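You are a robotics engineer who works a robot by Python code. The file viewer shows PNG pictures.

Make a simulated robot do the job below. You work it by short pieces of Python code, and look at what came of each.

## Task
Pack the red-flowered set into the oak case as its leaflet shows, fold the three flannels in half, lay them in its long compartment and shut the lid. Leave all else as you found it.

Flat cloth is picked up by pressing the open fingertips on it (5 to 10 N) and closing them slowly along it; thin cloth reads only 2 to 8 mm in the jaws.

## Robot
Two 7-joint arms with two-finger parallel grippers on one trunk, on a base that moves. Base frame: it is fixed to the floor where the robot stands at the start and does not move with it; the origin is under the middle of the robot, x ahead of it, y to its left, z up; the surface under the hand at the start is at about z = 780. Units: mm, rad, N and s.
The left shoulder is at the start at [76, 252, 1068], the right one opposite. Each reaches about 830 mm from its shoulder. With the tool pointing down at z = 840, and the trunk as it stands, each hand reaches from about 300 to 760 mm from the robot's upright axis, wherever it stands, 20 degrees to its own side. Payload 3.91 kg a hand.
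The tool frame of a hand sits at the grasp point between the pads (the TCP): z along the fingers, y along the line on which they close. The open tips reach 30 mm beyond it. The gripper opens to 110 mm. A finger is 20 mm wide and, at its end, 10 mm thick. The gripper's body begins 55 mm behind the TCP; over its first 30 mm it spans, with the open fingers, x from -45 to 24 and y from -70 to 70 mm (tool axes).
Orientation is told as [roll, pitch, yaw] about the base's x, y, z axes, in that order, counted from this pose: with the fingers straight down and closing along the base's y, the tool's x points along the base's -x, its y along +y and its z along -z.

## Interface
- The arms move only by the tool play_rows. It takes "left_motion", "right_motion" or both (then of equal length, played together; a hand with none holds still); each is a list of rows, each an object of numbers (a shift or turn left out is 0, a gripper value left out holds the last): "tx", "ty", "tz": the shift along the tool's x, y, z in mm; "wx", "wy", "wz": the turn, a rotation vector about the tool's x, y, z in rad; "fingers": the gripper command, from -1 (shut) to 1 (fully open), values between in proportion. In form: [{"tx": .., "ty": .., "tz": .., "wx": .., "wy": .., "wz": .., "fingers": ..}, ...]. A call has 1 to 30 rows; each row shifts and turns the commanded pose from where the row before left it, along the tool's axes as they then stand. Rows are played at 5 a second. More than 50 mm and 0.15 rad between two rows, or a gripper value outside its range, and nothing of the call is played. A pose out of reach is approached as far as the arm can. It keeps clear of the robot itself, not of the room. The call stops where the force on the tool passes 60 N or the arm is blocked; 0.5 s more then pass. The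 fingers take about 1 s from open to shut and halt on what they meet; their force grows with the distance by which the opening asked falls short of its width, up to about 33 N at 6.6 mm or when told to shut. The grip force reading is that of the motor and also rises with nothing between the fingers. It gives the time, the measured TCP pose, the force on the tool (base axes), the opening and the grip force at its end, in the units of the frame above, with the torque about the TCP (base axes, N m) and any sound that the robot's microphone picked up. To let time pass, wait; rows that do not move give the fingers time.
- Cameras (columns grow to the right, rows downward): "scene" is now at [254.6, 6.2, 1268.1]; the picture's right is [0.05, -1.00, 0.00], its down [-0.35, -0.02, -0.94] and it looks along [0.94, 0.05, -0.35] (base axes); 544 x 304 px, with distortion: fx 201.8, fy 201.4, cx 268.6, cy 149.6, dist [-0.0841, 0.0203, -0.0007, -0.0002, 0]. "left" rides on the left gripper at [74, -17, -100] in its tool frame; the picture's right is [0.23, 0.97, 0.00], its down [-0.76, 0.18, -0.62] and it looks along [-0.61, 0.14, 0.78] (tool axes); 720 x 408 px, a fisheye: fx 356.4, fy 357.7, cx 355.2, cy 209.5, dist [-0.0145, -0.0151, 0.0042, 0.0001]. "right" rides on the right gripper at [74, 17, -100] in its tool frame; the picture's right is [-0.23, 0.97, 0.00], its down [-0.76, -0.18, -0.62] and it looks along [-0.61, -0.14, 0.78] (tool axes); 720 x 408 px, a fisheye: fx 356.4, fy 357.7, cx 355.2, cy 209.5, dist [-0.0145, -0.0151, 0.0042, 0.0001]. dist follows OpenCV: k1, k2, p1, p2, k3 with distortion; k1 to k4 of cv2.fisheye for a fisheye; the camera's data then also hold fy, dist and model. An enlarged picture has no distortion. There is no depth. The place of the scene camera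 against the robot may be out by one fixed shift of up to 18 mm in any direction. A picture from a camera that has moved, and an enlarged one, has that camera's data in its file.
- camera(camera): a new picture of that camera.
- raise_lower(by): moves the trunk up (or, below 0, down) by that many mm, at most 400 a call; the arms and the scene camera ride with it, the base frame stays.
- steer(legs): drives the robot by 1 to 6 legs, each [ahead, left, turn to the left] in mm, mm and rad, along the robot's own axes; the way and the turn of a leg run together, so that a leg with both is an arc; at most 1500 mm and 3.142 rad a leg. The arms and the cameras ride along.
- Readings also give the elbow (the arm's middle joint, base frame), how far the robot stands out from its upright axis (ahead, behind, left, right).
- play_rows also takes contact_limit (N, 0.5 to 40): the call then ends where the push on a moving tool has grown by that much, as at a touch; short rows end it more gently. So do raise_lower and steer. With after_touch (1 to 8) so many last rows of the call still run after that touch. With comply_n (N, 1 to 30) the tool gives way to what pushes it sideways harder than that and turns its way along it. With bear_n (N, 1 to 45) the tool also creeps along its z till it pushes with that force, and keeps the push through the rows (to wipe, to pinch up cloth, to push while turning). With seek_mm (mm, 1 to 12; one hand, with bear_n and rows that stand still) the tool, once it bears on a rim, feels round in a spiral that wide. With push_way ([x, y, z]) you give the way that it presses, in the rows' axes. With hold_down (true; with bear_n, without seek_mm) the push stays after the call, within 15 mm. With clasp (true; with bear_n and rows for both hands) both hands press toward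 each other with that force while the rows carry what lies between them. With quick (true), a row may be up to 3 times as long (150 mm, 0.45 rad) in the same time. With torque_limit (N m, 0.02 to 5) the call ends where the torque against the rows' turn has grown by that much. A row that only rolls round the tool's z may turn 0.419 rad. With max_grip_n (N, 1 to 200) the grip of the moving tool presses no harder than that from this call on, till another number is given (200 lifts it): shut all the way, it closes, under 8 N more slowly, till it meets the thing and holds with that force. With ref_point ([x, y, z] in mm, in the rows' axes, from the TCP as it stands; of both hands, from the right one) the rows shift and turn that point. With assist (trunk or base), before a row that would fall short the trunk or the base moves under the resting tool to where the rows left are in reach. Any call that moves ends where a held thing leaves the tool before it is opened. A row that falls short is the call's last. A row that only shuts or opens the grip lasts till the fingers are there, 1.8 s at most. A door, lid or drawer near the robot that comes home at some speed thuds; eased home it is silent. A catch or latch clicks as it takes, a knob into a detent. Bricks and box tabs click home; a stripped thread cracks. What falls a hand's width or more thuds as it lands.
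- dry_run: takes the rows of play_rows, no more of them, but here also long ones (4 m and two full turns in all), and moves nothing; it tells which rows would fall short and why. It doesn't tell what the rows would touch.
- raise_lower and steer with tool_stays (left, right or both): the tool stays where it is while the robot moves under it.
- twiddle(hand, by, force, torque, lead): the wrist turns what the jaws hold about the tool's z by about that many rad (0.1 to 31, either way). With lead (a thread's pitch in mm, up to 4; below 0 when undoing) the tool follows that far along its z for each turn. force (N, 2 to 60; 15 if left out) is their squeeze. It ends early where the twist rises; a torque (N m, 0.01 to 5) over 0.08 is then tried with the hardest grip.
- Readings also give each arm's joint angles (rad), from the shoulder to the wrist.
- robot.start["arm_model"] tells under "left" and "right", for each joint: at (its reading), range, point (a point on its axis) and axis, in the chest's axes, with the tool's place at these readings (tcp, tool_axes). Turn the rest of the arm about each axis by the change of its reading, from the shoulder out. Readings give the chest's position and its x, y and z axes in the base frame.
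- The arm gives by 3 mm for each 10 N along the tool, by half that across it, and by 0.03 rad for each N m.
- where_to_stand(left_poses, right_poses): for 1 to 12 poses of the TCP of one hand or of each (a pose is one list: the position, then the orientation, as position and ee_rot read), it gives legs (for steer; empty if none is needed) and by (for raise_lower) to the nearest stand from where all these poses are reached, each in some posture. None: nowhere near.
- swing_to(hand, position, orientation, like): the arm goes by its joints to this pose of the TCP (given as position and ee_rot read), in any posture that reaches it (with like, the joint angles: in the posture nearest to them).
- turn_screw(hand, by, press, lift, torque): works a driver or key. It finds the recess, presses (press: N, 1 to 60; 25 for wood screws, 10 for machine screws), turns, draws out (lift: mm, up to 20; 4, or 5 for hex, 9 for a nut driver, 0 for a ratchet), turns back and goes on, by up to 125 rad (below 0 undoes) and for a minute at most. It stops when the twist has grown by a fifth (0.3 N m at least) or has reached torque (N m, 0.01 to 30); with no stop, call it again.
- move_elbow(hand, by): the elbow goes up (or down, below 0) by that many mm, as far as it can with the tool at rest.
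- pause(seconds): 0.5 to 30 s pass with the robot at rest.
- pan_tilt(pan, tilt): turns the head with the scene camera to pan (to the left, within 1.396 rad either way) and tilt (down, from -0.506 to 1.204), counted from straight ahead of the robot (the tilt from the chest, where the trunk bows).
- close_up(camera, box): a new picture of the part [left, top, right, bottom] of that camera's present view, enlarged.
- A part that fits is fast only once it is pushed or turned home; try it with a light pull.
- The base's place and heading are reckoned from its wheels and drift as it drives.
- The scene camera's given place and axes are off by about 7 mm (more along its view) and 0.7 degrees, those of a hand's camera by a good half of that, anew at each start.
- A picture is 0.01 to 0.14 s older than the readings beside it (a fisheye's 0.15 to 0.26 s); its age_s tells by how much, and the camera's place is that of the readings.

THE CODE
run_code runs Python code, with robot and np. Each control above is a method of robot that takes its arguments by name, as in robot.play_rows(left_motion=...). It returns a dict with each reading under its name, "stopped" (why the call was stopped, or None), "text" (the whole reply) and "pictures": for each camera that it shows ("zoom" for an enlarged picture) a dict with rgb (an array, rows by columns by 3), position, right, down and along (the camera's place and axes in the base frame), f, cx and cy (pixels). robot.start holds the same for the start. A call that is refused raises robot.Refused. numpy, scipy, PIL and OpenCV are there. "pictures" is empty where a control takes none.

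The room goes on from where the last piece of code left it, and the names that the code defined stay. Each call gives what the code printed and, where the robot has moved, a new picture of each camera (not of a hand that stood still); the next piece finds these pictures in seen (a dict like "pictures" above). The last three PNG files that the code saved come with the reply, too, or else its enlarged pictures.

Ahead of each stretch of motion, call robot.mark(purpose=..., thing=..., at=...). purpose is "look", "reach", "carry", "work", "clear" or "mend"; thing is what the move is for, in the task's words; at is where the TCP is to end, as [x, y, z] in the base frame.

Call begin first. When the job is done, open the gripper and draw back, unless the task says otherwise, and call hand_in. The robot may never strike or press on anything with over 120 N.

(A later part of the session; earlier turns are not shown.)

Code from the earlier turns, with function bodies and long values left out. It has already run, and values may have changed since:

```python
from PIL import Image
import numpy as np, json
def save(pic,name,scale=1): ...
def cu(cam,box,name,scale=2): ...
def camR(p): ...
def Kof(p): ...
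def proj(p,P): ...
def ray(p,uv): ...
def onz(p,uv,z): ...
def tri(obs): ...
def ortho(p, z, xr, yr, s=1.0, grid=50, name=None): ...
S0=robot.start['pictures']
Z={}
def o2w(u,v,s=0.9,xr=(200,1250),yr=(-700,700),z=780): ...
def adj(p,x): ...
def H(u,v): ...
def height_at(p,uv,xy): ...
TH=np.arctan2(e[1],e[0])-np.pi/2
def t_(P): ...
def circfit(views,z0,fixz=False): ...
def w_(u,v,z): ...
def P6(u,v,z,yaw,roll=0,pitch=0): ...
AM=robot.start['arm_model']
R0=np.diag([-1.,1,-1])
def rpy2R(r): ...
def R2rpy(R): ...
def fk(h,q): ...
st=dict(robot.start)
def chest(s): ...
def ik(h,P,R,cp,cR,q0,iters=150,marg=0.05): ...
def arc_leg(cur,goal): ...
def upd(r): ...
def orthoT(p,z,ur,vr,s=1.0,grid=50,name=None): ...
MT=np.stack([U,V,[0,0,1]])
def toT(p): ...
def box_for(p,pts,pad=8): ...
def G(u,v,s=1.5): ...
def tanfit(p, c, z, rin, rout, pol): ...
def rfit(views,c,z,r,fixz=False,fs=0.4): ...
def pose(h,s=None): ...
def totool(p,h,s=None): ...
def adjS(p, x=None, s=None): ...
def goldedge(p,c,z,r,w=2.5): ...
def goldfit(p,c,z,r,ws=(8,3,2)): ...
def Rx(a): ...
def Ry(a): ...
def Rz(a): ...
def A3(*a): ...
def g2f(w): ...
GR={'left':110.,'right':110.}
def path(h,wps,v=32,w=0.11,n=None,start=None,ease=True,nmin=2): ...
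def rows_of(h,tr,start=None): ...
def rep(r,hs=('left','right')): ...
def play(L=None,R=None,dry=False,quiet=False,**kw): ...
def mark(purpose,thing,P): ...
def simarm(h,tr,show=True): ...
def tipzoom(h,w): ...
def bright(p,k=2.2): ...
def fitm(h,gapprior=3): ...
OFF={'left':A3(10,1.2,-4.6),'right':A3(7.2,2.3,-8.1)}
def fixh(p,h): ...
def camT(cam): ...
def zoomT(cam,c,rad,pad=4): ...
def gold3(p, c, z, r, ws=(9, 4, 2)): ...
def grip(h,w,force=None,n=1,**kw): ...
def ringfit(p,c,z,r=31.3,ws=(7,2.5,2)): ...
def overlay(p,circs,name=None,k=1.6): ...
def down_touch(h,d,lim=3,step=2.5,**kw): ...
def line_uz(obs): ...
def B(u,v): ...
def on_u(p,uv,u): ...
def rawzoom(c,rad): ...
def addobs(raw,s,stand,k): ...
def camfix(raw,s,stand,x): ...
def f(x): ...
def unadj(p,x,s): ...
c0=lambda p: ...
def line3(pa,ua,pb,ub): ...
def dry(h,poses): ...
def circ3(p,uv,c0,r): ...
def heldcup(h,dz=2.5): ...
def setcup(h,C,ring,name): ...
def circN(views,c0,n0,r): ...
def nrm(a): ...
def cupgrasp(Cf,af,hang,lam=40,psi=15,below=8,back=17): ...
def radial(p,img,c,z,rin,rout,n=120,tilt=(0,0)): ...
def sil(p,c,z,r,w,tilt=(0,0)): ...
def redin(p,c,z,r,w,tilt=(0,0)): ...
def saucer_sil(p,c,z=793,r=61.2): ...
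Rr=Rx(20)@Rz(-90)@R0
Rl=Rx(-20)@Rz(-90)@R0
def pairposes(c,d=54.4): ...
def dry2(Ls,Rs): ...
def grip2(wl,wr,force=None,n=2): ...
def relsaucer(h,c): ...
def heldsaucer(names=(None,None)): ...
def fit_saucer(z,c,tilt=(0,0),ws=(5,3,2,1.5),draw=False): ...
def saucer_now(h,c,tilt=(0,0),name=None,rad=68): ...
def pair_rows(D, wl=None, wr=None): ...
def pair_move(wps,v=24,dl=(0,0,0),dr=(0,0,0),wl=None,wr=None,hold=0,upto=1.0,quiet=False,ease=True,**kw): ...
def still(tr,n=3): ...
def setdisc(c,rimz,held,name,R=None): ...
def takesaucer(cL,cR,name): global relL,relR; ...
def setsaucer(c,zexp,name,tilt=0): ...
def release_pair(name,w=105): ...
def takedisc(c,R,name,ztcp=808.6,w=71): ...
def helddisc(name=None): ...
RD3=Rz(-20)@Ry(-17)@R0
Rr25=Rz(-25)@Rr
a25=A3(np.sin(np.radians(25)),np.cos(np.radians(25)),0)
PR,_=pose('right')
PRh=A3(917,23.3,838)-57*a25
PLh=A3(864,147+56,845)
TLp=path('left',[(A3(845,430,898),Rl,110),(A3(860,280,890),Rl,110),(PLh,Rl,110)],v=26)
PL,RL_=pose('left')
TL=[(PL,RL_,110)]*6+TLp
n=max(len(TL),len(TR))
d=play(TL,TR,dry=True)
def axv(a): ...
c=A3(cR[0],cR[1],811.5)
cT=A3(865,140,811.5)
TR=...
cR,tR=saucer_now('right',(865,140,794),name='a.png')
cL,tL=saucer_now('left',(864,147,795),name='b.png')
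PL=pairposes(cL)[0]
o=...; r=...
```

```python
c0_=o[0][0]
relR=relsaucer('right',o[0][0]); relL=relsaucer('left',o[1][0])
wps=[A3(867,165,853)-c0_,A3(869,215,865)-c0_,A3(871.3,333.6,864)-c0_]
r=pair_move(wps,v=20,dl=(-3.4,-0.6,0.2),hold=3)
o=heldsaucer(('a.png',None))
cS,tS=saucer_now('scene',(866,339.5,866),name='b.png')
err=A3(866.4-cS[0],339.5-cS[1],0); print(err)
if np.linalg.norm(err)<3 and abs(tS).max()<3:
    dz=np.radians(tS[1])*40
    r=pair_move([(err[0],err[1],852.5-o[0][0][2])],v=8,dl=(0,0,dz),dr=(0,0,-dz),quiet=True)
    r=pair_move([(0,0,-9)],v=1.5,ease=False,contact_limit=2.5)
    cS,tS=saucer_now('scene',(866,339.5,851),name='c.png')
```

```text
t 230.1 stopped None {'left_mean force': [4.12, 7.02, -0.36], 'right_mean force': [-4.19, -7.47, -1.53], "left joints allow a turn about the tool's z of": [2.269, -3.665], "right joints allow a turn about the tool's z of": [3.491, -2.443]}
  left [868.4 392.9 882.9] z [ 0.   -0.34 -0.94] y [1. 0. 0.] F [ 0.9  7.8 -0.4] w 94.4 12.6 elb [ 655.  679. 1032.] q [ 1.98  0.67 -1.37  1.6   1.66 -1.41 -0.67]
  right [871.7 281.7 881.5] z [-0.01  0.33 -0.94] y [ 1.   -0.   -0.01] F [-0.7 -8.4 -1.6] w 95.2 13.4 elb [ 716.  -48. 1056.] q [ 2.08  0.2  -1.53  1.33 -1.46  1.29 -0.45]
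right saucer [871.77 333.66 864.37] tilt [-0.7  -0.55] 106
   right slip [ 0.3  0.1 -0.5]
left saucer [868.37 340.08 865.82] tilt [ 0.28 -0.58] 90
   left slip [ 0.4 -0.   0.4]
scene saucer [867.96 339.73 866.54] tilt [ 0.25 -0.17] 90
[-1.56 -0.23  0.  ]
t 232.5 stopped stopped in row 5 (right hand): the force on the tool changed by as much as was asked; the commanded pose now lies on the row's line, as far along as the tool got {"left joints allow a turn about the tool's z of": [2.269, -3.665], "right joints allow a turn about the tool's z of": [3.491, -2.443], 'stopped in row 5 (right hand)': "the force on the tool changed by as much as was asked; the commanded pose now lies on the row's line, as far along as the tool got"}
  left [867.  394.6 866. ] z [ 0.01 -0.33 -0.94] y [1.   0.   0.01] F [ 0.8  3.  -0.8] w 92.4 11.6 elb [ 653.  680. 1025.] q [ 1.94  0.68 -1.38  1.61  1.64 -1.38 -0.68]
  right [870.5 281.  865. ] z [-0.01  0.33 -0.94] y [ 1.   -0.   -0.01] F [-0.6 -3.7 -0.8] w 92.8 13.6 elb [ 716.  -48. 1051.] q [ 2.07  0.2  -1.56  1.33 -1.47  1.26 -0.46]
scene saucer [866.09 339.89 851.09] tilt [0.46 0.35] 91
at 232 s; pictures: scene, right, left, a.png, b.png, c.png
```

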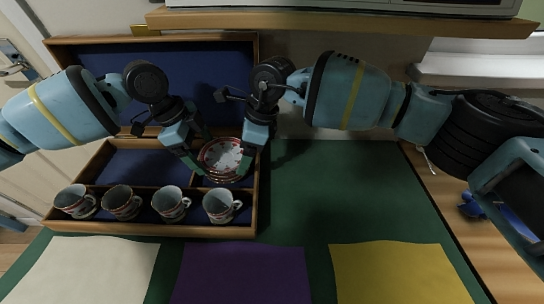

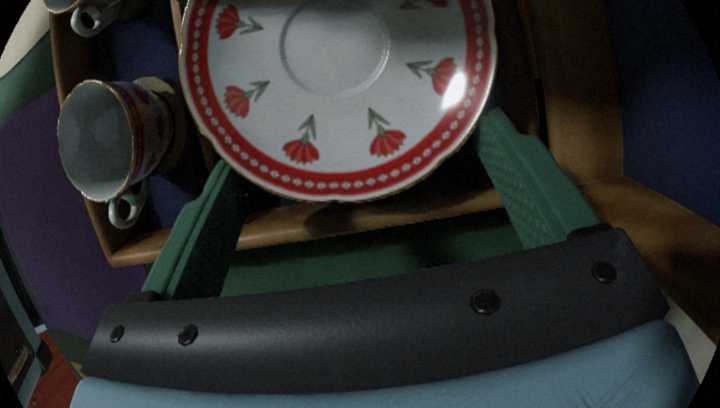

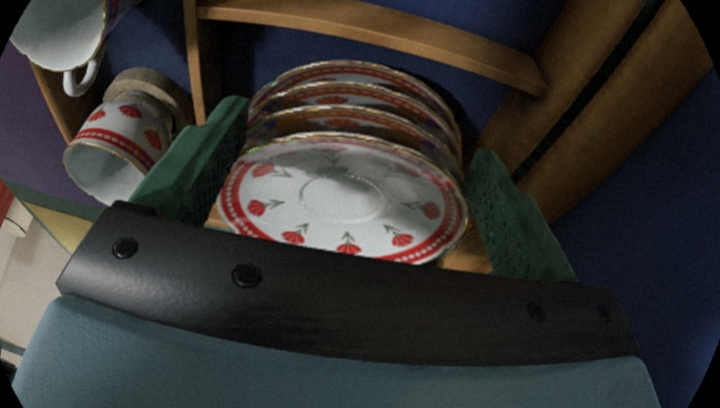

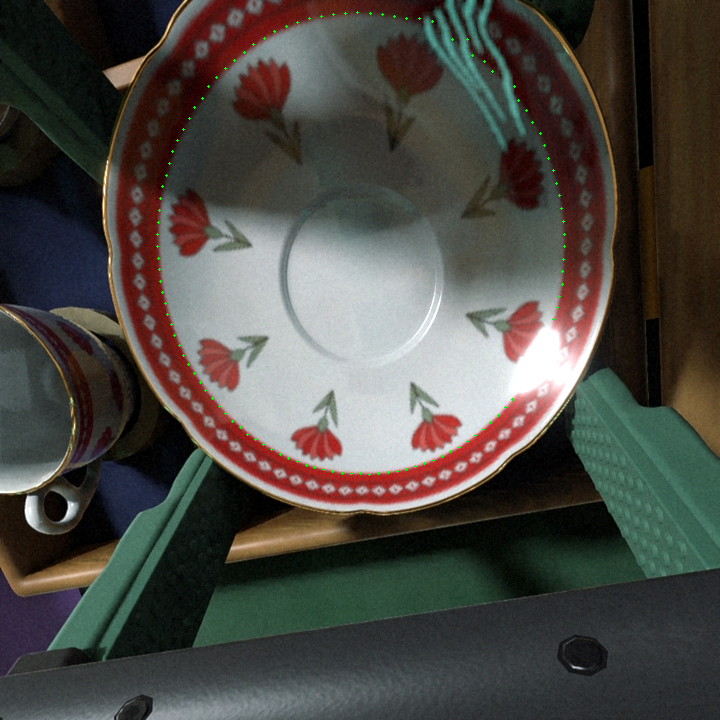

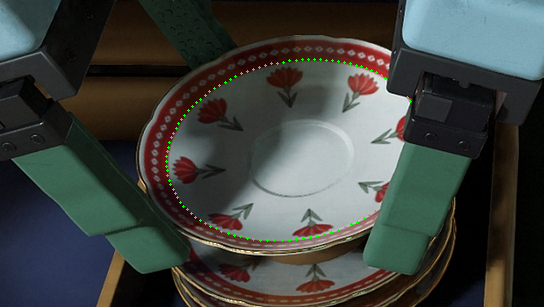

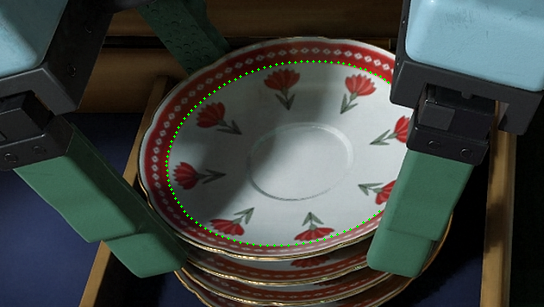

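```python
release_pair('fourth saucer',105)
cS,tS=saucer_now('scene',(866,339.5,851))
print('left leg foot',onz(toT(S0['left']),(410,102),0),'leg upper',tri([(toT(S0['left']),(455,222)),(toT(S0['right']),(540,44))]))
print('feet in l_feet',onz(toT(Z['l_feet']),[(402,478),(195,316),(172,288)],0))
RC=Rz(-90)@R0
def RCt(b): return Ry(-b)@RC
def test_stand(ub,vb,seq):
    sh=A3(305.5-ub,238.8-vb,0)
    Ls=[(A3(u,v+111,z)-30*RCt(b)[:,2]+sh,RCt(b)) for u,v,z,b in seq]; Rs=[(A3(u,v-111,z)-30*RCt(b)[:,2]+sh,RCt(b)) for u,v,z,b in seq]
    print('stand',ub,vb); dry2(Ls,Rs); return Ls,Rs
for ub,vb,vc in [(235,437,283),(235,437,594),(200,437,283),(200,437,594)]:
    test_stand(ub,vb,[(650,(vc+vb)/2,900,0),(550,vc,830,0),(550,vc,779,0),(570,vc,930,15),(740,562,975,40),(930,562,905,40),(815,562,792,0)])
```

```text
t 234.1 stopped None {'left_mean force': [0.43, -0.34, -0.44], 'right_mean force': [-0.65, 0.25, -0.3], "left joints allow a turn about the tool's z of": [2.269, -3.665], "right joints allow a turn about the tool's z of": [3.491, -2.443]}
  left [867.4 392.6 865.5] z [ 0.   -0.34 -0.94] y [1. 0. 0.] F [ 0.6 -0.5 -0.6] w 104.4 0.0 elb [ 653.  679. 1024.] q [ 1.94  0.67 -1.38  1.6   1.64 -1.38 -0.68]
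  right [870.1 281.9 865. ] z [-0.01  0.34 -0.94] y [ 1.    0.   -0.01] F [-0.7  0.6 -0.2] w 104.8 0.0 elb [ 716.  -49. 1050.] q [ 2.07  0.21 -1.56  1.34 -1.47  1.25 -0.46]
scene saucer [866.36 339.84 850.94] tilt [0.05 0.4 ] 91
left leg foot [429.16 704.8    0.  ] leg upper (array([ 307.45,  253.64, 1050.41]), array([140.7, 140.7]))
feet in l_feet [[ 429.07  712.6     0.  ]
 [ 452.38 -128.47    0.  ]
 [ 432.49 -205.05    0.  ]]
stand 235 437
DRY right hand would fall short: row 2, 3, 4, 5 (row 2: joint 4 at its end (1 is at the shoulder); short by 28.0 mm and 0.0 rad; another posture of the arm reaches the last pose; with assist the robot looks for a place from which the rows are in reach)
stand 235 437
DRY left hand would fall short: row 2, 3, 4, 5 (row 2: joint 4 at its end (1 is at the shoulder); short by 23.0 mm and 0.0 rad; another posture of the arm reaches the last pose; with assist the robot looks for a place from which the rows are in reach)
stand 200 437
DRY right hand would fall short: row 4 (row 4: joint 4 at its end (1 is at the shoulder); short by 82.0 mm and 0.157 rad; another posture of the arm reaches the last pose; with assist the robot looks for a place from which the rows are in reach)
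stand 200 437
DRY left hand would fall short: row 4 (row 4: joint 4 at its end (1 is at the shoulder); short by 66.0 mm and 0.122 rad; another posture of the arm reaches the last pose; with assist the robot looks for a place from which the rows are in reach)
at 234 s; pictures: scene, right, left, 530_zoom.png
```

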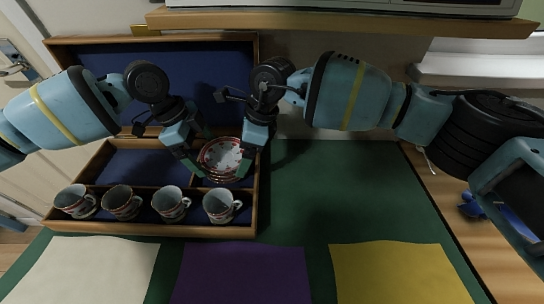

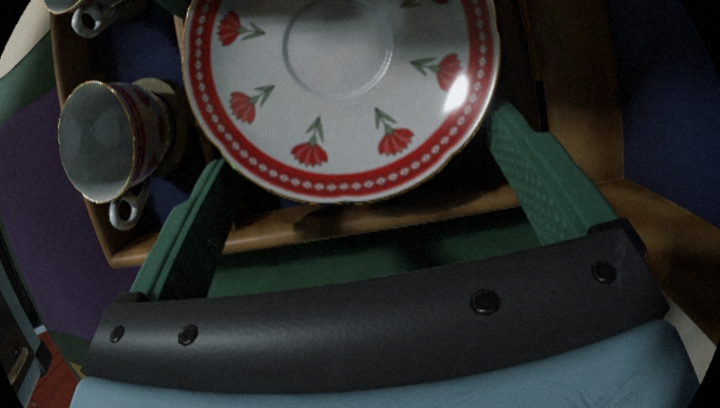

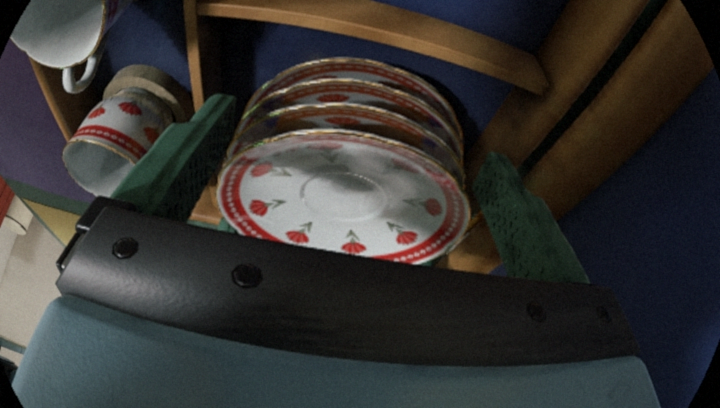

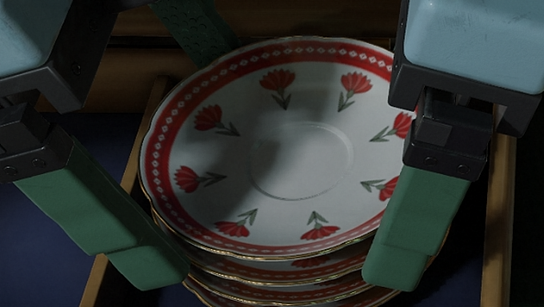

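```python
print(pose('left'),pose('right'),GR)
print(st.keys())
```

```text
(array([867.42, 392.61, 865.5 ]), array([[-0.  ,  1.  ,  0.  ],
       [ 0.94,  0.  , -0.34],
       [-0.34,  0.  , -0.94]])) (array([870.07, 281.89, 865.  ]), array([[ 0.  ,  1.  , -0.01],
       [ 0.94,  0.  ,  0.34],
       [ 0.34, -0.01, -0.94]])) {'left': 105, 'right': 105}
dict_keys(['stopped', 'text', 'clock', 'left_position', 'left_ee_rot', 'left_wrist_force', 'left_wrist_torque', 'left_gripper_width', 'left_gripper_force', 'left_joint angles', 'left_elbow', 'right_position', 'right_ee_rot', 'right_wrist_force', 'right_wrist_torque', 'right_gripper_width', 'right_gripper_force', 'right_joint angles', 'right_elbow', 'trunk travel left (down, up)', 'robot x, y, heading', 'stands out', 'chest position', 'chest axes', 'head pan, tilt', 'pictures', 'arm_model', 'cut short', "left joints allow a turn about the tool's z of", "right joints allow a turn about the tool's z of", 'left_mean force', 'right_mean force', 'stopped in row 3 (left hand)', 'stopped in row 4 (left hand)', 'stopped in row 9 (right hand)', 'stopped in row 5 (right hand)', 'stopped in row 11 (right hand)', 'stopped in row 4 (right hand)', 'stopped in row 5 (left hand)', 'stopped in row 6 (left hand)'])
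at 234 s; pictures: none, as the robot has not moved
```

```python
p=camT('scene'); save(p,'s.png',2)
print(st['chest position'],st['trunk travel left (down, up)'],st['stands out'],st['left_joint angles'],st['right_joint angles'])
print(AM['left']['range'],AM['right']['range'])
```

```text
[432.1, 64.2, 1080.0] [-333.0, 182.0] [630.0, 310.0, 510.0, 350.0] [1.941, 0.674, -1.377, 1.604, 1.641, -1.381, -0.677] [2.066, 0.208, -1.56, 1.339, -1.471, 1.25, -0.457]
[[-1.15192, 2.96706], [-0.40143, 2.56563], [-2.56563, 2.56563], [0.03491, 2.51327], [-2.86234, 2.86234], [-2.00713, 2.00713], [-3.00197, 3.00197]] [[-1.15192, 2.96706], [-0.40143, 2.56563], [-2.56563, 2.56563], [0.03491, 2.51327], [-2.86234, 2.86234], [-2.00713, 2.00713], [-3.00197, 3.00197]]
at 234 s; pictures: s.png
```

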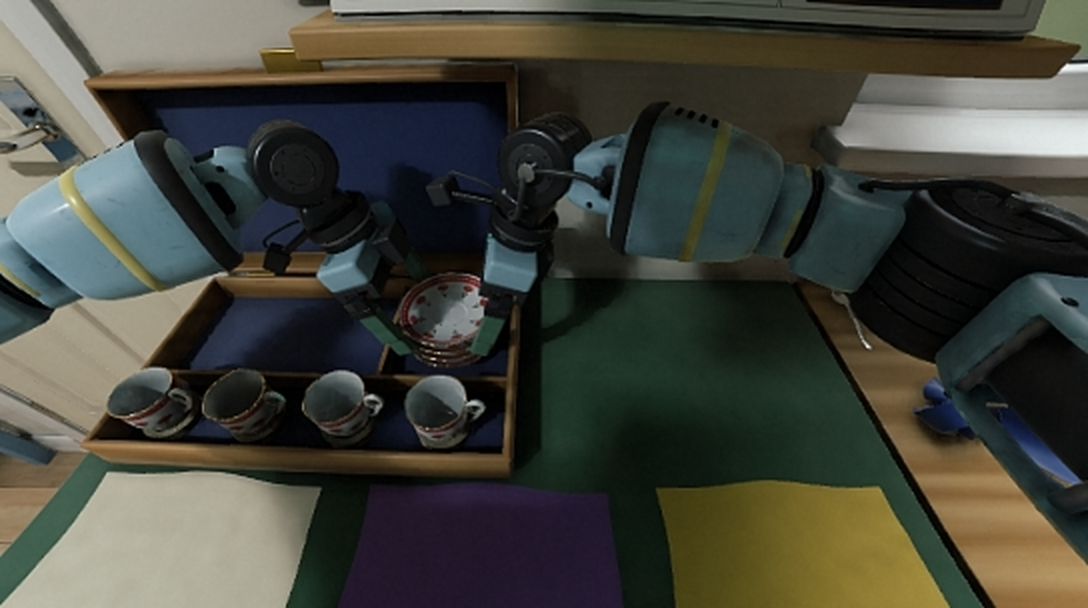

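```python
save(robot.start['pictures']['scene'],'s0.png',2)
UB,VB=195.,133.
Lw=[(A3(867,397,880),Rl,105),(A3(860,401,890),Rl,105),(A3(790,398,893),Rl,90),(A3(715,320,895),RC,60),(A3(660,196,885),RC,44)]
Rw=[(A3(870,277,880),Rr,105),(A3(862,273,890),Rr,105),(A3(790,255,892),Rr,90),(A3(715,120,895),RC,60),(A3(660,-26,885),RC,44)]
tl=path('left',Lw,n=22); trr=path('right',Rw,n=22)
for a,b in zip(tl,trr): print(a[0].round(),b[0].round(),round(a[2]),(a[0]-190*a[1][:,2]).round(),(b[0]-190*b[1][:,2]).round())
try:
    play(L=tl,R=trr,dry=True)
except Exception as e: print(e)
simarm('left',tl); simarm('right',trr);
```

```text
[867. 394. 870.] [870. 280. 870.] 105 [ 867.  458. 1048.] [ 871.  216. 1049.]
[867. 396. 877.] [870. 277. 879.] 105 [ 867.  461. 1056.] [ 870.  212. 1058.]
[862. 400. 889.] [862. 273. 890.] 105 [ 862.  465. 1067.] [ 862.  208. 1069.]
[849. 401. 891.] [844. 268. 891.] 102 [ 849.  466. 1070.] [ 844.  203. 1070.]
[830. 400. 892.] [819. 264. 892.] 98 [ 830.  465. 1071.] [ 819.  199. 1070.]
[809. 399. 893.] [797. 258. 892.] 94 [ 809.  464. 1071.] [ 797.  193. 1070.]
[791. 398. 893.] [781. 249. 892.] 90 [ 791.  463. 1072.] [ 781.  190. 1073.]
[776. 394. 893.] [768. 234. 893.] 85 [ 776.  448. 1075.] [ 768.  184. 1076.]
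[762. 383. 894.] [756. 216. 893.] 80 [ 762.  427. 1079.] [ 756.  175. 1079.]
[748. 368. 894.] [746. 194. 894.] 75 [ 748.  401. 1082.] [ 746.  163. 1081.]
[735. 352. 895.] [736. 171. 894.] 70 [ 735.  373. 1083.] [ 736.  149. 1083.]
[724. 334. 895.] [726. 147. 895.] 65 [ 724.  344. 1085.] [ 726.  135. 1084.]
[714. 318. 895.] [717. 125. 895.] 60 [ 714.  318. 1085.] [ 717.  123. 1085.]
[705. 303. 895.] [708. 105. 895.] 58 [ 705.  303. 1085.] [ 708.  105. 1085.]
[696. 287. 894.] [700.  84. 894.] 55 [ 696.  287. 1084.] [ 700.   84. 1084.]
[687. 271. 893.] [691.  64. 893.] 53 [ 687.  271. 1083.] [ 691.   64. 1083.]
[680. 254. 891.] [683.  43. 892.] 51 [ 680.  254. 1081.] [ 683.   43. 1082.]
[672. 237. 890.] [675.  22. 890.] 49 [ 672.  237. 1080.] [ 675.   22. 1080.]
[667. 221. 888.] [669.   2. 888.] 47 [ 667.  221. 1078.] [ 669.    2. 1078.]
[663. 208. 886.] [664. -12. 887.] 45 [ 663.  208. 1076.] [ 664.  -12. 1077.]
[661. 200. 885.] [661. -21. 886.] 44 [ 661.  200. 1075.] [ 661.  -21. 1076.]
[660. 196. 885.] [660. -26. 885.] 44 [ 660.  196. 1075.] [ 660.  -26. 1075.]
DRY 22 every row is in reach
[867. 394. 870.] 0.0 [ 1.95  0.68 -1.37  1.6   1.65 -1.39 -0.68] elb [ 653.  680. 1026.] wr [ 867.  458. 1048.]
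[849. 401. 891.] 0.2 [ 1.97  0.73 -1.35  1.69  1.68 -1.41 -0.64] elb [ 644.  694. 1034.] wr [ 849.  466. 1069.]
[791. 398. 893.] 0.0 [ 1.96  0.83 -1.35  1.94  1.66 -1.39 -0.49] elb [ 623.  719. 1035.] wr [ 791.  463. 1071.]
[748. 368. 894.] 0.0 [ 2.03  0.72 -1.42  2.07  1.59 -1.51 -0.23] elb [ 647.  691. 1048.] wr [ 748.  401. 1081.]
[714. 318. 895.] 0.0 [ 2.09  0.49 -1.49  2.08  1.58 -1.64  0.01] elb [ 686.  625. 1062.] wr [ 714.  319. 1085.]
[687. 271. 893.] 0.0 [ 2.09  0.34 -1.5   2.07  1.57 -1.64  0.15] elb [ 703.  579. 1061.] wr [ 687.  271. 1083.]
[667. 221. 888.] 0.0 [ 2.09  0.18 -1.51  2.01  1.56 -1.63  0.25] elb [ 712.  525. 1059.] wr [ 667.  221. 1078.]
[660. 196. 885.] 0.0 [ 2.09  0.1  -1.52  1.96  1.55 -1.63  0.27] elb [ 714.  500. 1058.] wr [ 660.  196. 1075.]
[660. 196. 885.] 0.0 [ 2.09  0.1  -1.52  1.96  1.55 -1.63  0.27] elb [ 714.  500. 1058.] wr [ 660.  196. 1075.]
[870. 280. 870.] 0.0 [ 2.07  0.21 -1.56  1.35 -1.47  1.25 -0.45] elb [ 716.  -50. 1053.] wr [ 871.  216. 1049.]
[844. 268. 891.] 0.0 [ 2.11  0.29 -1.55  1.51 -1.47  1.26 -0.36] elb [ 712.  -76. 1064.] wr [ 844.  203. 1070.]
[781. 249. 892.] 0.0 [ 2.13  0.39 -1.57  1.8  -1.51  1.26 -0.16] elb [ 704. -109. 1072.] wr [ 781.  190. 1073.]
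[746. 194. 894.] 0.2 [ 2.2   0.49 -1.61  1.98 -1.5   1.37 -0.08] elb [ 692. -141. 1090.] wr [ 745.  163. 1081.]
[717. 125. 895.] 0.0 [ 2.25  0.63 -1.66  2.14 -1.49  1.49 -0.06] elb [ 670. -182. 1103.] wr [ 717.  123. 1085.]
[691.  64. 893.] 0.0 [ 2.26  0.84 -1.68  2.3  -1.5   1.51 -0.11] elb [ 628. -238. 1100.] wr [ 691.   64. 1083.]
[669.   2. 888.] 0.0 [ 2.27  1.08 -1.69  2.41 -1.53  1.52 -0.23] elb [ 569. -289. 1092.] wr [ 669.    3. 1078.]
[660. -26. 885.] 0.1 [ 2.27  1.19 -1.7   2.44 -1.54  1.53 -0.31] elb [ 537. -309. 1087.] wr [ 660.  -26. 1075.]
[660. -26. 885.] 0.1 [ 2.27  1.19 -1.7   2.44 -1.54  1.53 -0.31] elb [ 537. -309. 1087.] wr [ 660.  -26. 1075.]
at 234 s; pictures: scene, s0.png
```

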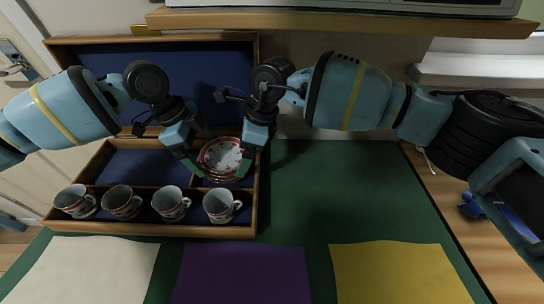

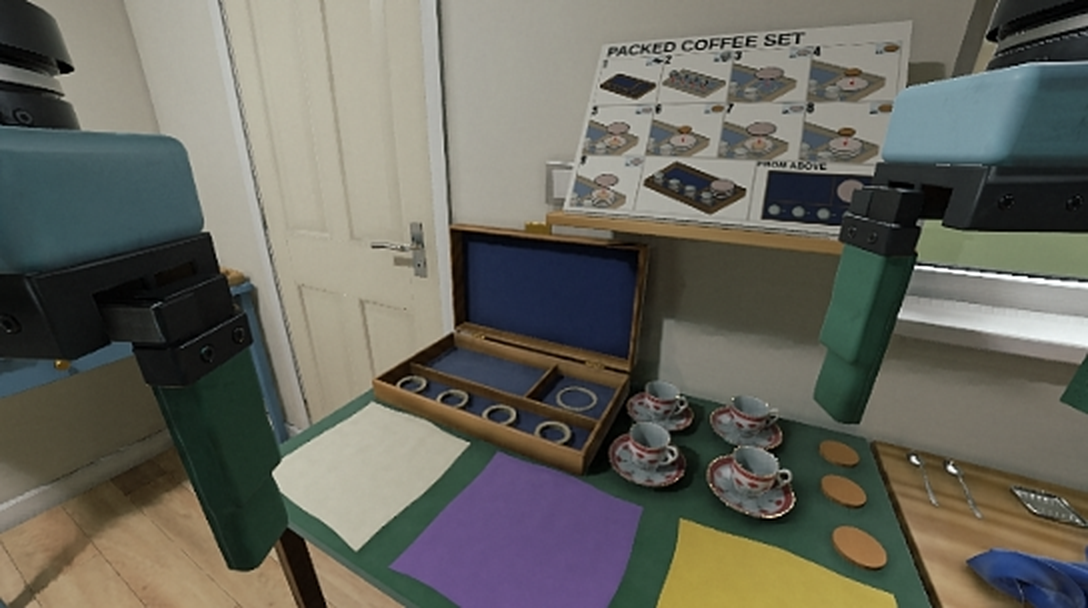

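```python
p0=toT(robot.start['pictures']['scene']); print('blue leg',onz(p0,H([[285,440]]) if False else np.array([[142.5,220.]]),0))
Lw=[(A3(867,397,880),Rl,105),(A3(860,401,890),Rl,105),(A3(790,398,893),Rl,90),(A3(720,320,895),RC,60),(A3(670,196,890),RC,44)]
Rw=[(A3(870,277,880),Rr,105),(A3(862,273,890),Rr,105),(A3(790,255,892),Rr,90),(A3(720,120,895),RC,60),(A3(670,-26,890),RC,44)]
tl=path('left',Lw,n=22); trr=path('right',Rw,n=22)
mark('clear','saucers',(670,196,890))
r=play(L=tl,R=trr)
o=simarm('right',[trr[-1]],show=False); print(o[-1][3].round())
```

```text
blue leg [ 985.26 1867.72    0.  ]
t 239.0 stopped None {"left joints allow a turn about the tool's z of": [3.142, -2.793], "right joints allow a turn about the tool's z of": [3.316, -2.618]}
  left [669.9 196.4 889.6] z [ 0.    0.01 -1.  ] y [ 1.   -0.01  0.  ] F [0.6 0.2 0. ] w 43.6 0.1 elb [ 714.  500. 1059.] q [ 2.09  0.11 -1.51  1.93  1.55 -1.65  0.24]
  right [670.2 -25.9 890.6] z [-0. -0. -1.] y [ 1. -0. -0.] F [-0.1  0.5 -0.8] w 44.0 0.0 elb [ 542. -306. 1087.] q [ 2.25  1.17 -1.67  2.41 -1.52  1.55 -0.33]
[[ 384.   58. 1069.]
 [ 384.  -12. 1069.]
 [ 423. -104. 1074.]
 [ 541. -307. 1086.]
 [ 602. -223. 1085.]
 [ 670.  -26. 1080.]
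 [ 670.  -26. 1025.]]
at 239 s; pictures: scene, right, left
```

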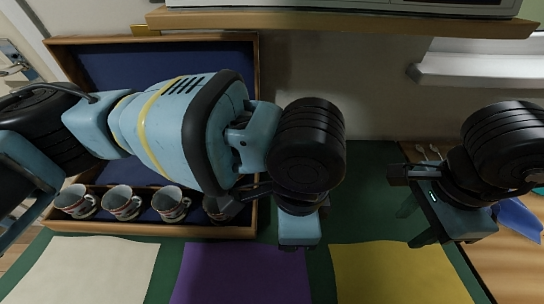

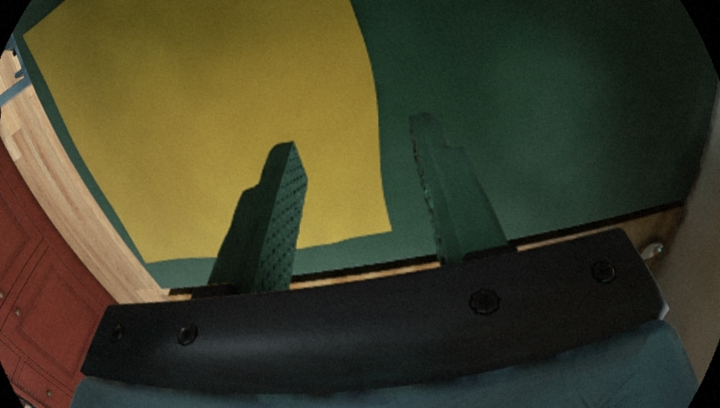

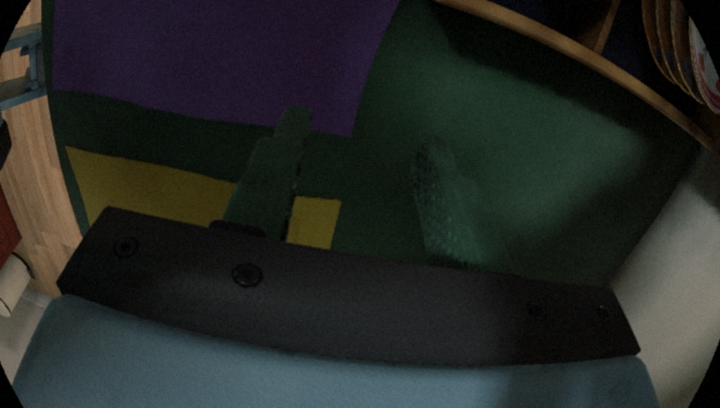

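```python
pl=camT('left'); pr=camT('right'); ps=camT('scene')
def brt(p,k):
    q=dict(p); q['rgb']=np.clip(np.asarray(p['rgb']).astype(float)*k,0,255); return q
a=ortho(brt(pr,1.3),780,(400,720),(-200,440),1.6,50,None)
b=ortho(brt(pl,2.2),780,(400,720),(-200,440),1.6,50,None)
c=ortho(brt(ps,1.5),780,(400,720),(-200,440),1.6,50,None)
Image.fromarray(np.vstack([a,b])).save('o.png'); Image.fromarray(c).save('o2.png')
```

```text
at 239 s; pictures: o.png, o2.png
```

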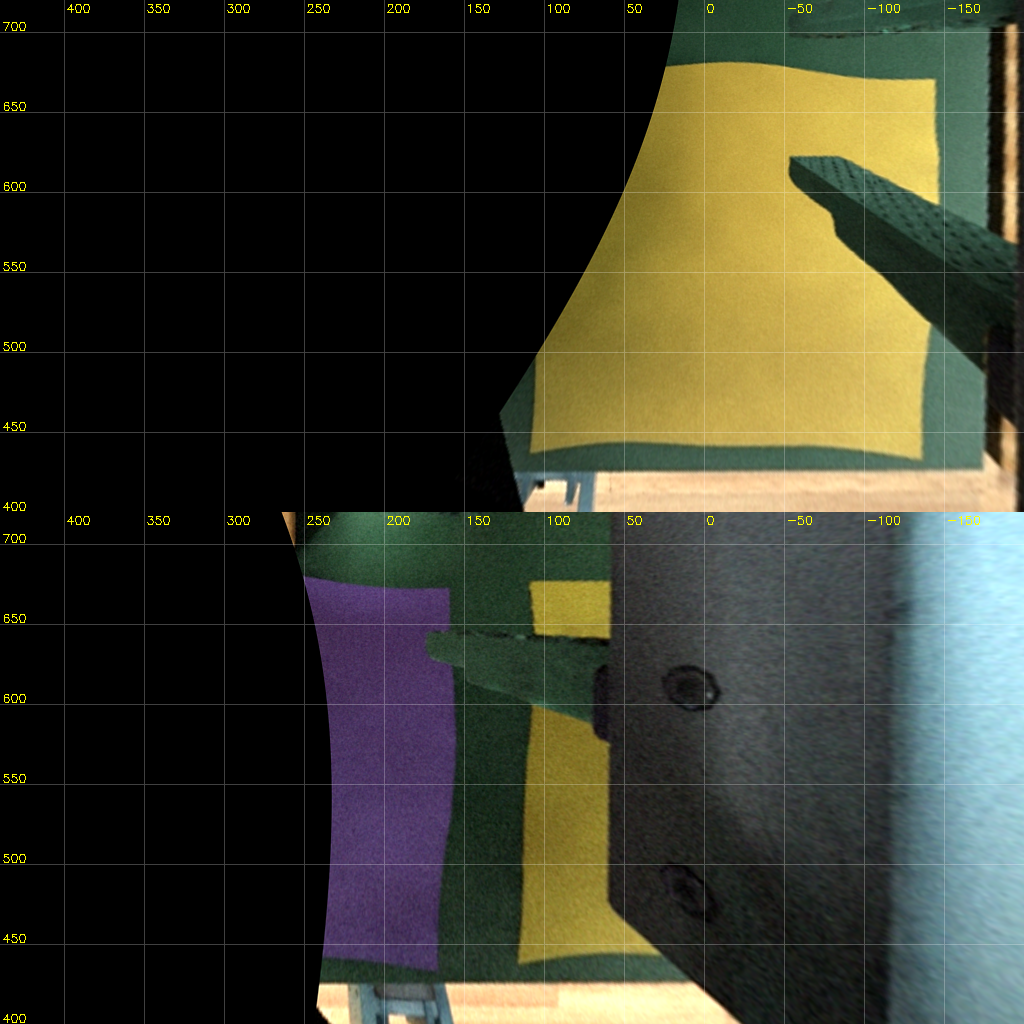

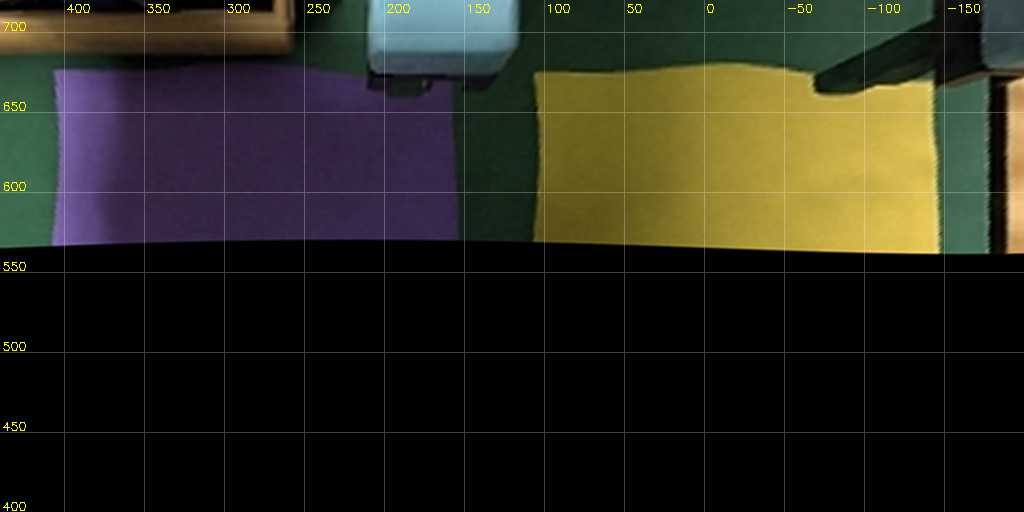

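```python
print(st['robot x, y, heading'],TH)
def base_uv():
    b=st['robot x, y, heading']; return (MT@A3(b[0],b[1],0))[:2]
def drive_to(ub,vb,**kw):
    b=st['robot x, y, heading']; g=w_(ub,vb,0)
    leg=arc_leg(b,(g[0],g[1],b[2])); print('leg',leg)
    r=upd(robot.steer(legs=[leg],**kw)); rep(r); print('base',base_uv(),st['robot x, y, heading']); return r
mark('reach','yellow flannel',(556,92,890))
r=drive_to(189,137)
```

```text
[377.5, 88.4, -0.43] -0.4334366863549224
leg [-116.81348258444798, -101.37164167068231, 0.0]
t 240.4 stopped None 
  left [546.7  91.5 890.2] z [ 0.01  0.01 -1.  ] y [ 1.   -0.01  0.01] F [ 0.1 -0.2  0.1] w 43.6 0.1 elb [ 594.  397. 1059.] q [ 2.09  0.1  -1.51  1.93  1.55 -1.65  0.24]
  right [ 546.4 -130.6  891.1] z [-0. -0. -1.] y [ 1.   -0.01 -0.  ] F [-0.3  0.2 -0.2] w 44.0 0.0 elb [ 419. -409. 1087.] q [ 2.25  1.17 -1.67  2.41 -1.52  1.55 -0.33]
base [184.9  138.57] [226.0, 48.1, -0.431]
at 240 s; pictures: scene, right, left
```

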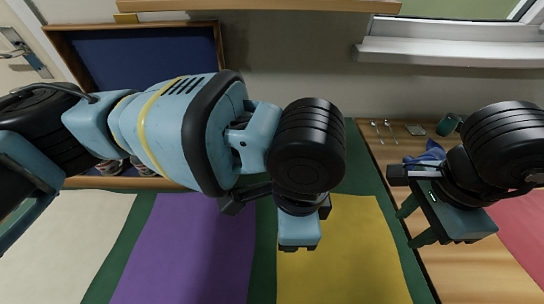

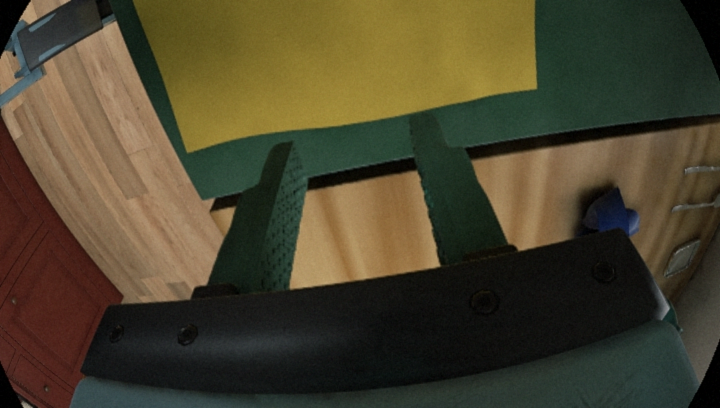

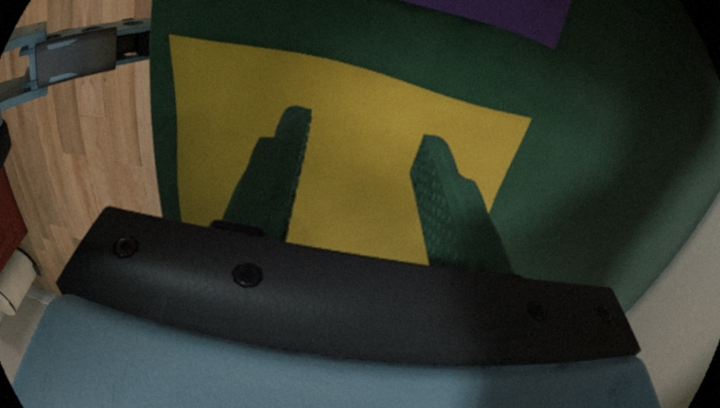

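```python
pl=camT('left'); pr=camT('right')
print('R',onz(pr,np.array([[188,152],[536,88.]]),780),onz(pr,np.array([[350,124.]]),780))
print('L',onz(pl,np.array([[169,34],[531,118.]]),780),onz(pl,np.array([[350,62.]]),780))
a=ortho(brt(pr,1.3),780,(400,720),(-200,200),1.6,50,None)
b=ortho(brt(pl,1.6),780,(400,720),(-200,200),1.6,50,None)
Image.fromarray(np.hstack([b,a])).save('o.png')
```

```text
R [[ 422.66 -144.7   780.  ]
 [ 660.79 -152.93  780.  ]] [ 537.3  -155.52  780.  ]
L [[424.98 106.6  780.  ]
 [665.09  99.27 780.  ]] [539.26 103.05 780.  ]
at 240 s; pictures: o.png
```

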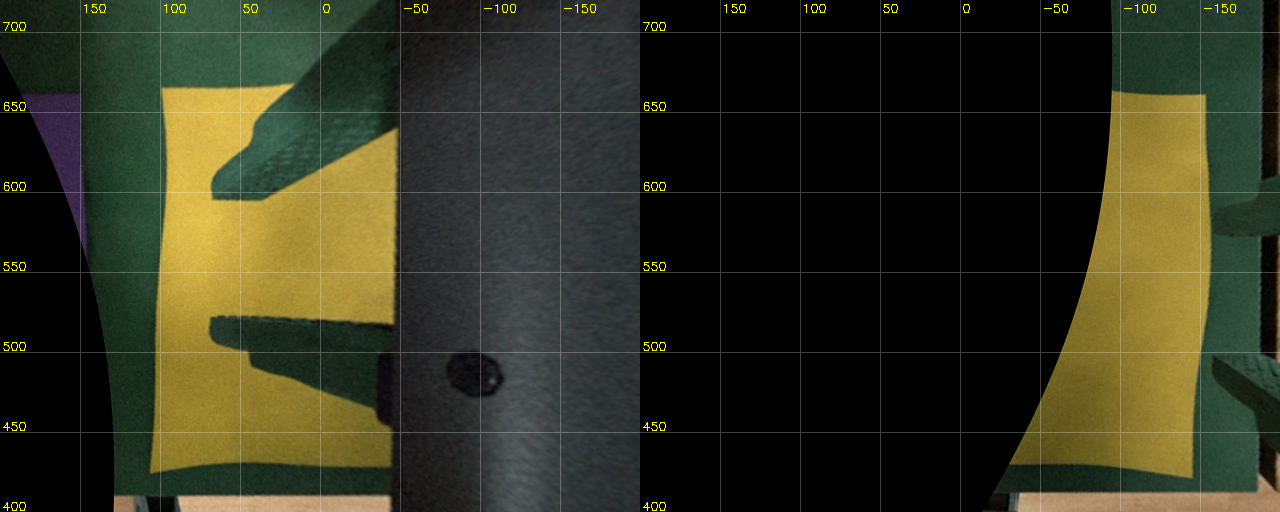

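```python
r=robot.camera(camera='left'); print(r['text'][:1500]); print({k:v for k,v in r.items() if k not in('text','pictures')})
P,R=pose('left'); print(P+R@A3(74,-17,-100), pl['position'])
P,R=pose('right'); print(P+R@A3(74,17,-100), pr['position'])
```

```text
taken
{'stopped': None, 'taken': ''}
[530.1  164.88 990.7 ] [529.04 155.04 985.68]
[563.95 -56.54 990.95] [562.5  -64.6  983.12]
at 240 s; pictures: none, as the robot has not moved
```

```python
print(OFF)
for h,y in(('left',-17),('right',17)):
    q=toT(robot.camera(camera=h)['pictures'][h]); P,R=pose(h); print(h,P+R@A3(74,y,-100),q['position'],R@OFF[h])
r=robot.dry_run(left_motion=[{'tx':0.}]); print(r['text'])
```

```text
{'left': array([10. ,  1.2, -4.6]), 'right': array([ 7.2,  2.3, -8.1])}
left [530.1  164.88 990.7 ] [530.34 165.   990.4 ] [1.29 9.95 4.69]
right [563.95 -56.54 990.95] [564.83 -57.38 991.2 ] [2.36 7.2  8.09]
every row is in reach
at 240 s; pictures: scene
```

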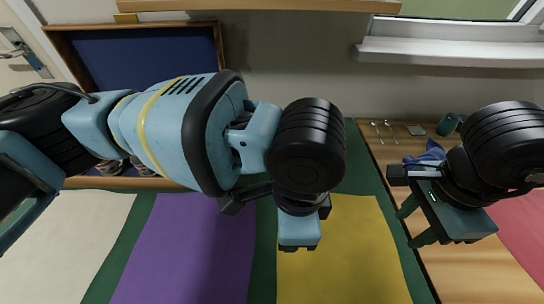

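```python
def pinch(force=7,steps=(38,32,26,20,14,7,0),wait=4):
    rows=[{'tx':0.}]*wait+[{'fingers':g2f(w)} for w in steps]+[{'tx':0.}]*2
    r=upd(robot.play_rows(left_motion=rows,right_motion=rows,bear_n=force,max_grip_n=200)); GR['left']=0; GR['right']=0; rep(r); return r
mark('reach','yellow flannel',(547,81,810))
tl=path('left',[(A3(547,82,840),RC,44),(A3(547,81,814),RC,44)],n=6); trr=path('right',[(A3(544,-134,840),RC,44),(A3(544,-134,814),RC,44)],n=6)
r=play(L=still(tl,1),R=still(trr,1))
r=pinch(); print(r['text'][:600])
```

```text
t 242.0 stopped None {"left joints allow a turn about the tool's z of": [3.142, -2.793], "right joints allow a turn about the tool's z of": [3.316, -2.618]}
  left [549.3  82.3 813.2] z [ 0. -0. -1.] y [ 1. -0.  0.] F [ 0.6 -0.2  0.3] w 43.6 0.0 elb [ 591.  388. 1014.] q [ 1.96  0.08 -1.63  1.88  1.39 -1.55  0.23]
  right [ 545.8 -132.7  813.4] z [-0.   -0.01 -1.  ] y [ 1.  0. -0.] F [-0.2  0.2 -0.6] w 44.0 0.0 elb [ 420. -408. 1055.] q [ 2.07  1.17 -1.76  2.39 -1.76  1.43 -0.33]
t 251.2 stopped None {'left_mean force': [-0.64, -0.16, 6.65], 'right_mean force': [-0.92, -0.3, 7.08], "left joints allow a turn about the tool's z of": [3.142, -2.967], "right joints allow a turn about the tool's z of": [3.316, -2.618]}
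  left [548.3  82.  810.8] z [-0.01 -0.   -1.  ] y [ 1.   -0.   -0.01] F [-1.6 -1.5  6.6] w 2.0 32.5 elb [ 589.  389. 1011.] q [ 1.96  0.08 -1.63  1.87  1.39 -1.55  0.22]
  right [ 545.2 -132.4  809.8] z [-0. -0. -1.] y [ 1.  0. -0.] F [-1.1 -0.7  7.7] w 6.8 9.0 elb [ 419. -409. 1052.] q [ 2.05  1.17 -1.76  2.39 -1.78  1.42 -0.34]
clock: 251.2
left_position: [532.0, -155.9, 810.8]
left_ee_rot: [-0.005, -0.003, -2.007]
left_wrist_force: [-2.1, -0.7, 6.6]
left_mean force: [-0.64, -0.16, 6.65]
left_wrist_torque: [0.0, 0.02, 0.02]
left_gripper_width: 2.0
left_gripper_force: 32.5
left_joint angles: [1.955, 0.082, -1.628, 1.874, 1.391, -1.552, 0.222]
left_elbow: [698.1, 105.1, 1011.1]
right_position: [439.2, -349.2, 809.8]
right_ee_rot: [-0.002, -0.002, -2.0]
right_wrist_force: [-1.3, -0.2, 7.7]
right_mean force: [-0.92, -0.3, 7.08]
right_wrist_torque: [0.0, 0.03, 0.04]
right_gripper_width: 6.8
right_gripper_force: 9.0
right_
at 251 s; pictures: scene, right, left
```

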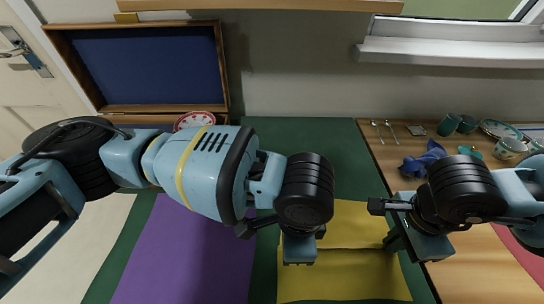

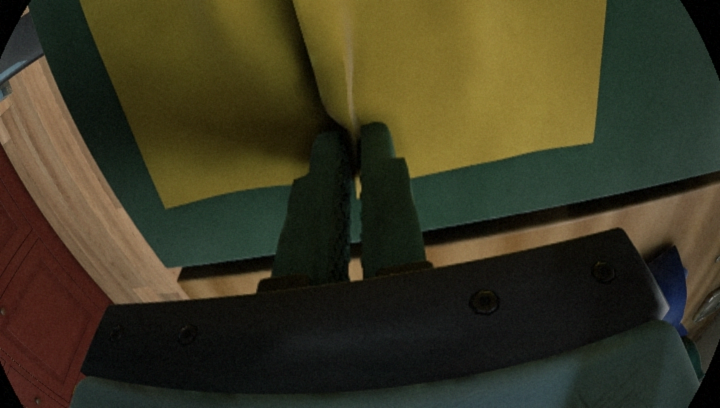

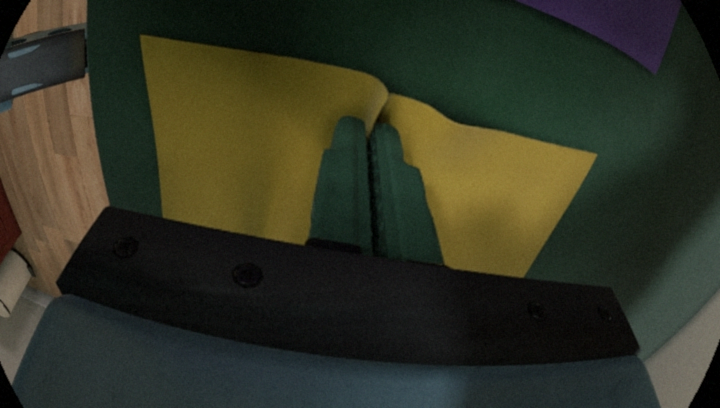

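```python
r=upd(robot.pause(seconds=0.5)); rep(r)
zl=cu('left',[270,40,490,200],'zl.png',1); zr=cu('right',[250,40,470,200],'zr.png',1)
save(brt(zl,1.7),'zl.png'); save(brt(zr,1.7),'zr.png')
```

```text
t 251.7 stopped None {'left_mean force': [-1.93, -0.8, 6.5], 'right_mean force': [-1.2, -0.3, 7.63]}
  left [548.3  82.  810.8] z [-0.01 -0.   -1.  ] y [ 1.   -0.   -0.01] F [-1.7 -1.4  6.7] w 2.0 33.0 elb [ 589.  389. 1011.] q [ 1.96  0.08 -1.63  1.87  1.39 -1.55  0.22]
  right [ 545.2 -132.4  809.8] z [-0. -0. -1.] y [ 1.  0. -0.] F [-1.  -0.8  7.8] w 6.8 8.3 elb [ 419. -409. 1052.] q [ 2.05  1.17 -1.76  2.39 -1.78  1.42 -0.34]
at 252 s; pictures: scene, zl.png, zr.png
```

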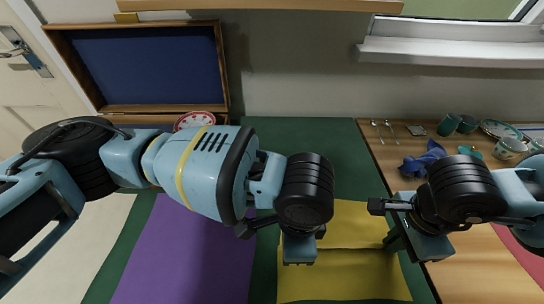

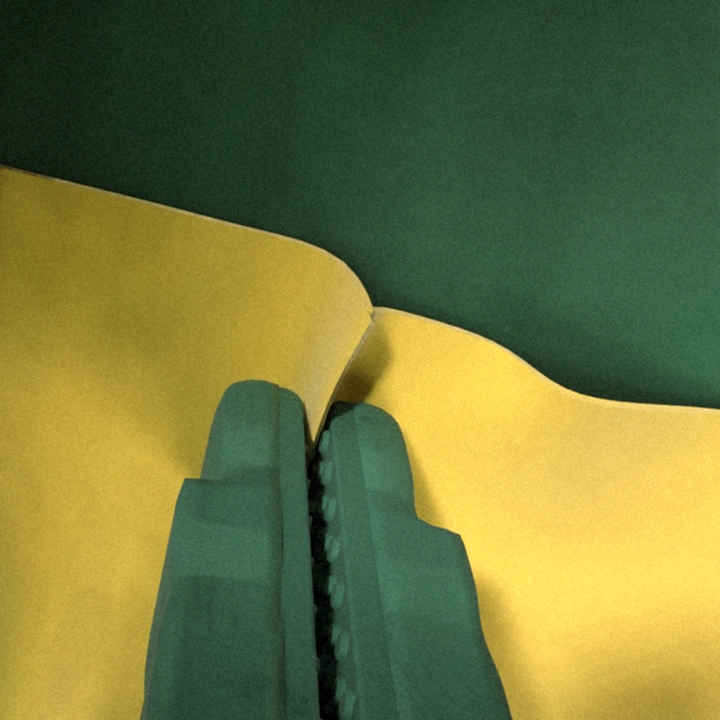

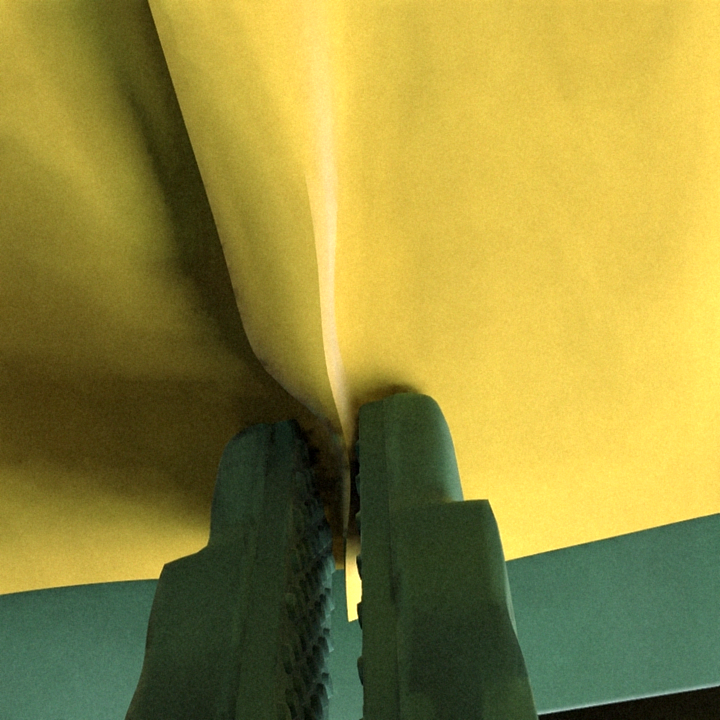

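```python
mark('work','yellow flannel',(545,-132,810))
print(g2f(0),g2f(7))
r=upd(robot.play_rows(right_motion=[{'fingers':-1.0},{'tx':0.}],max_grip_n=200)); rep(r)
```

```text
-1.0 -0.8727272727272728
t 252.2 stopped None {'left_mean force': [-1.92, -0.8, 6.53], 'right_mean force': [-1.2, -0.32, 7.62], "right joints allow a turn about the tool's z of": [3.316, -2.618]}
  left [548.3  82.  810.8] z [-0.01 -0.   -1.  ] y [ 1.   -0.   -0.01] F [-1.5 -1.6  6.7] w 2.0 33.6 elb [ 589.  389. 1011.] q [ 1.96  0.08 -1.63  1.87  1.39 -1.55  0.22]
  right [ 545.2 -132.4  809.8] z [-0. -0. -1.] y [ 1.  0. -0.] F [-0.8 -0.8  7.6] w 6.8 8.4 elb [ 419. -409. 1052.] q [ 2.05  1.17 -1.76  2.39 -1.78  1.42 -0.34]
at 252 s; pictures: scene
```

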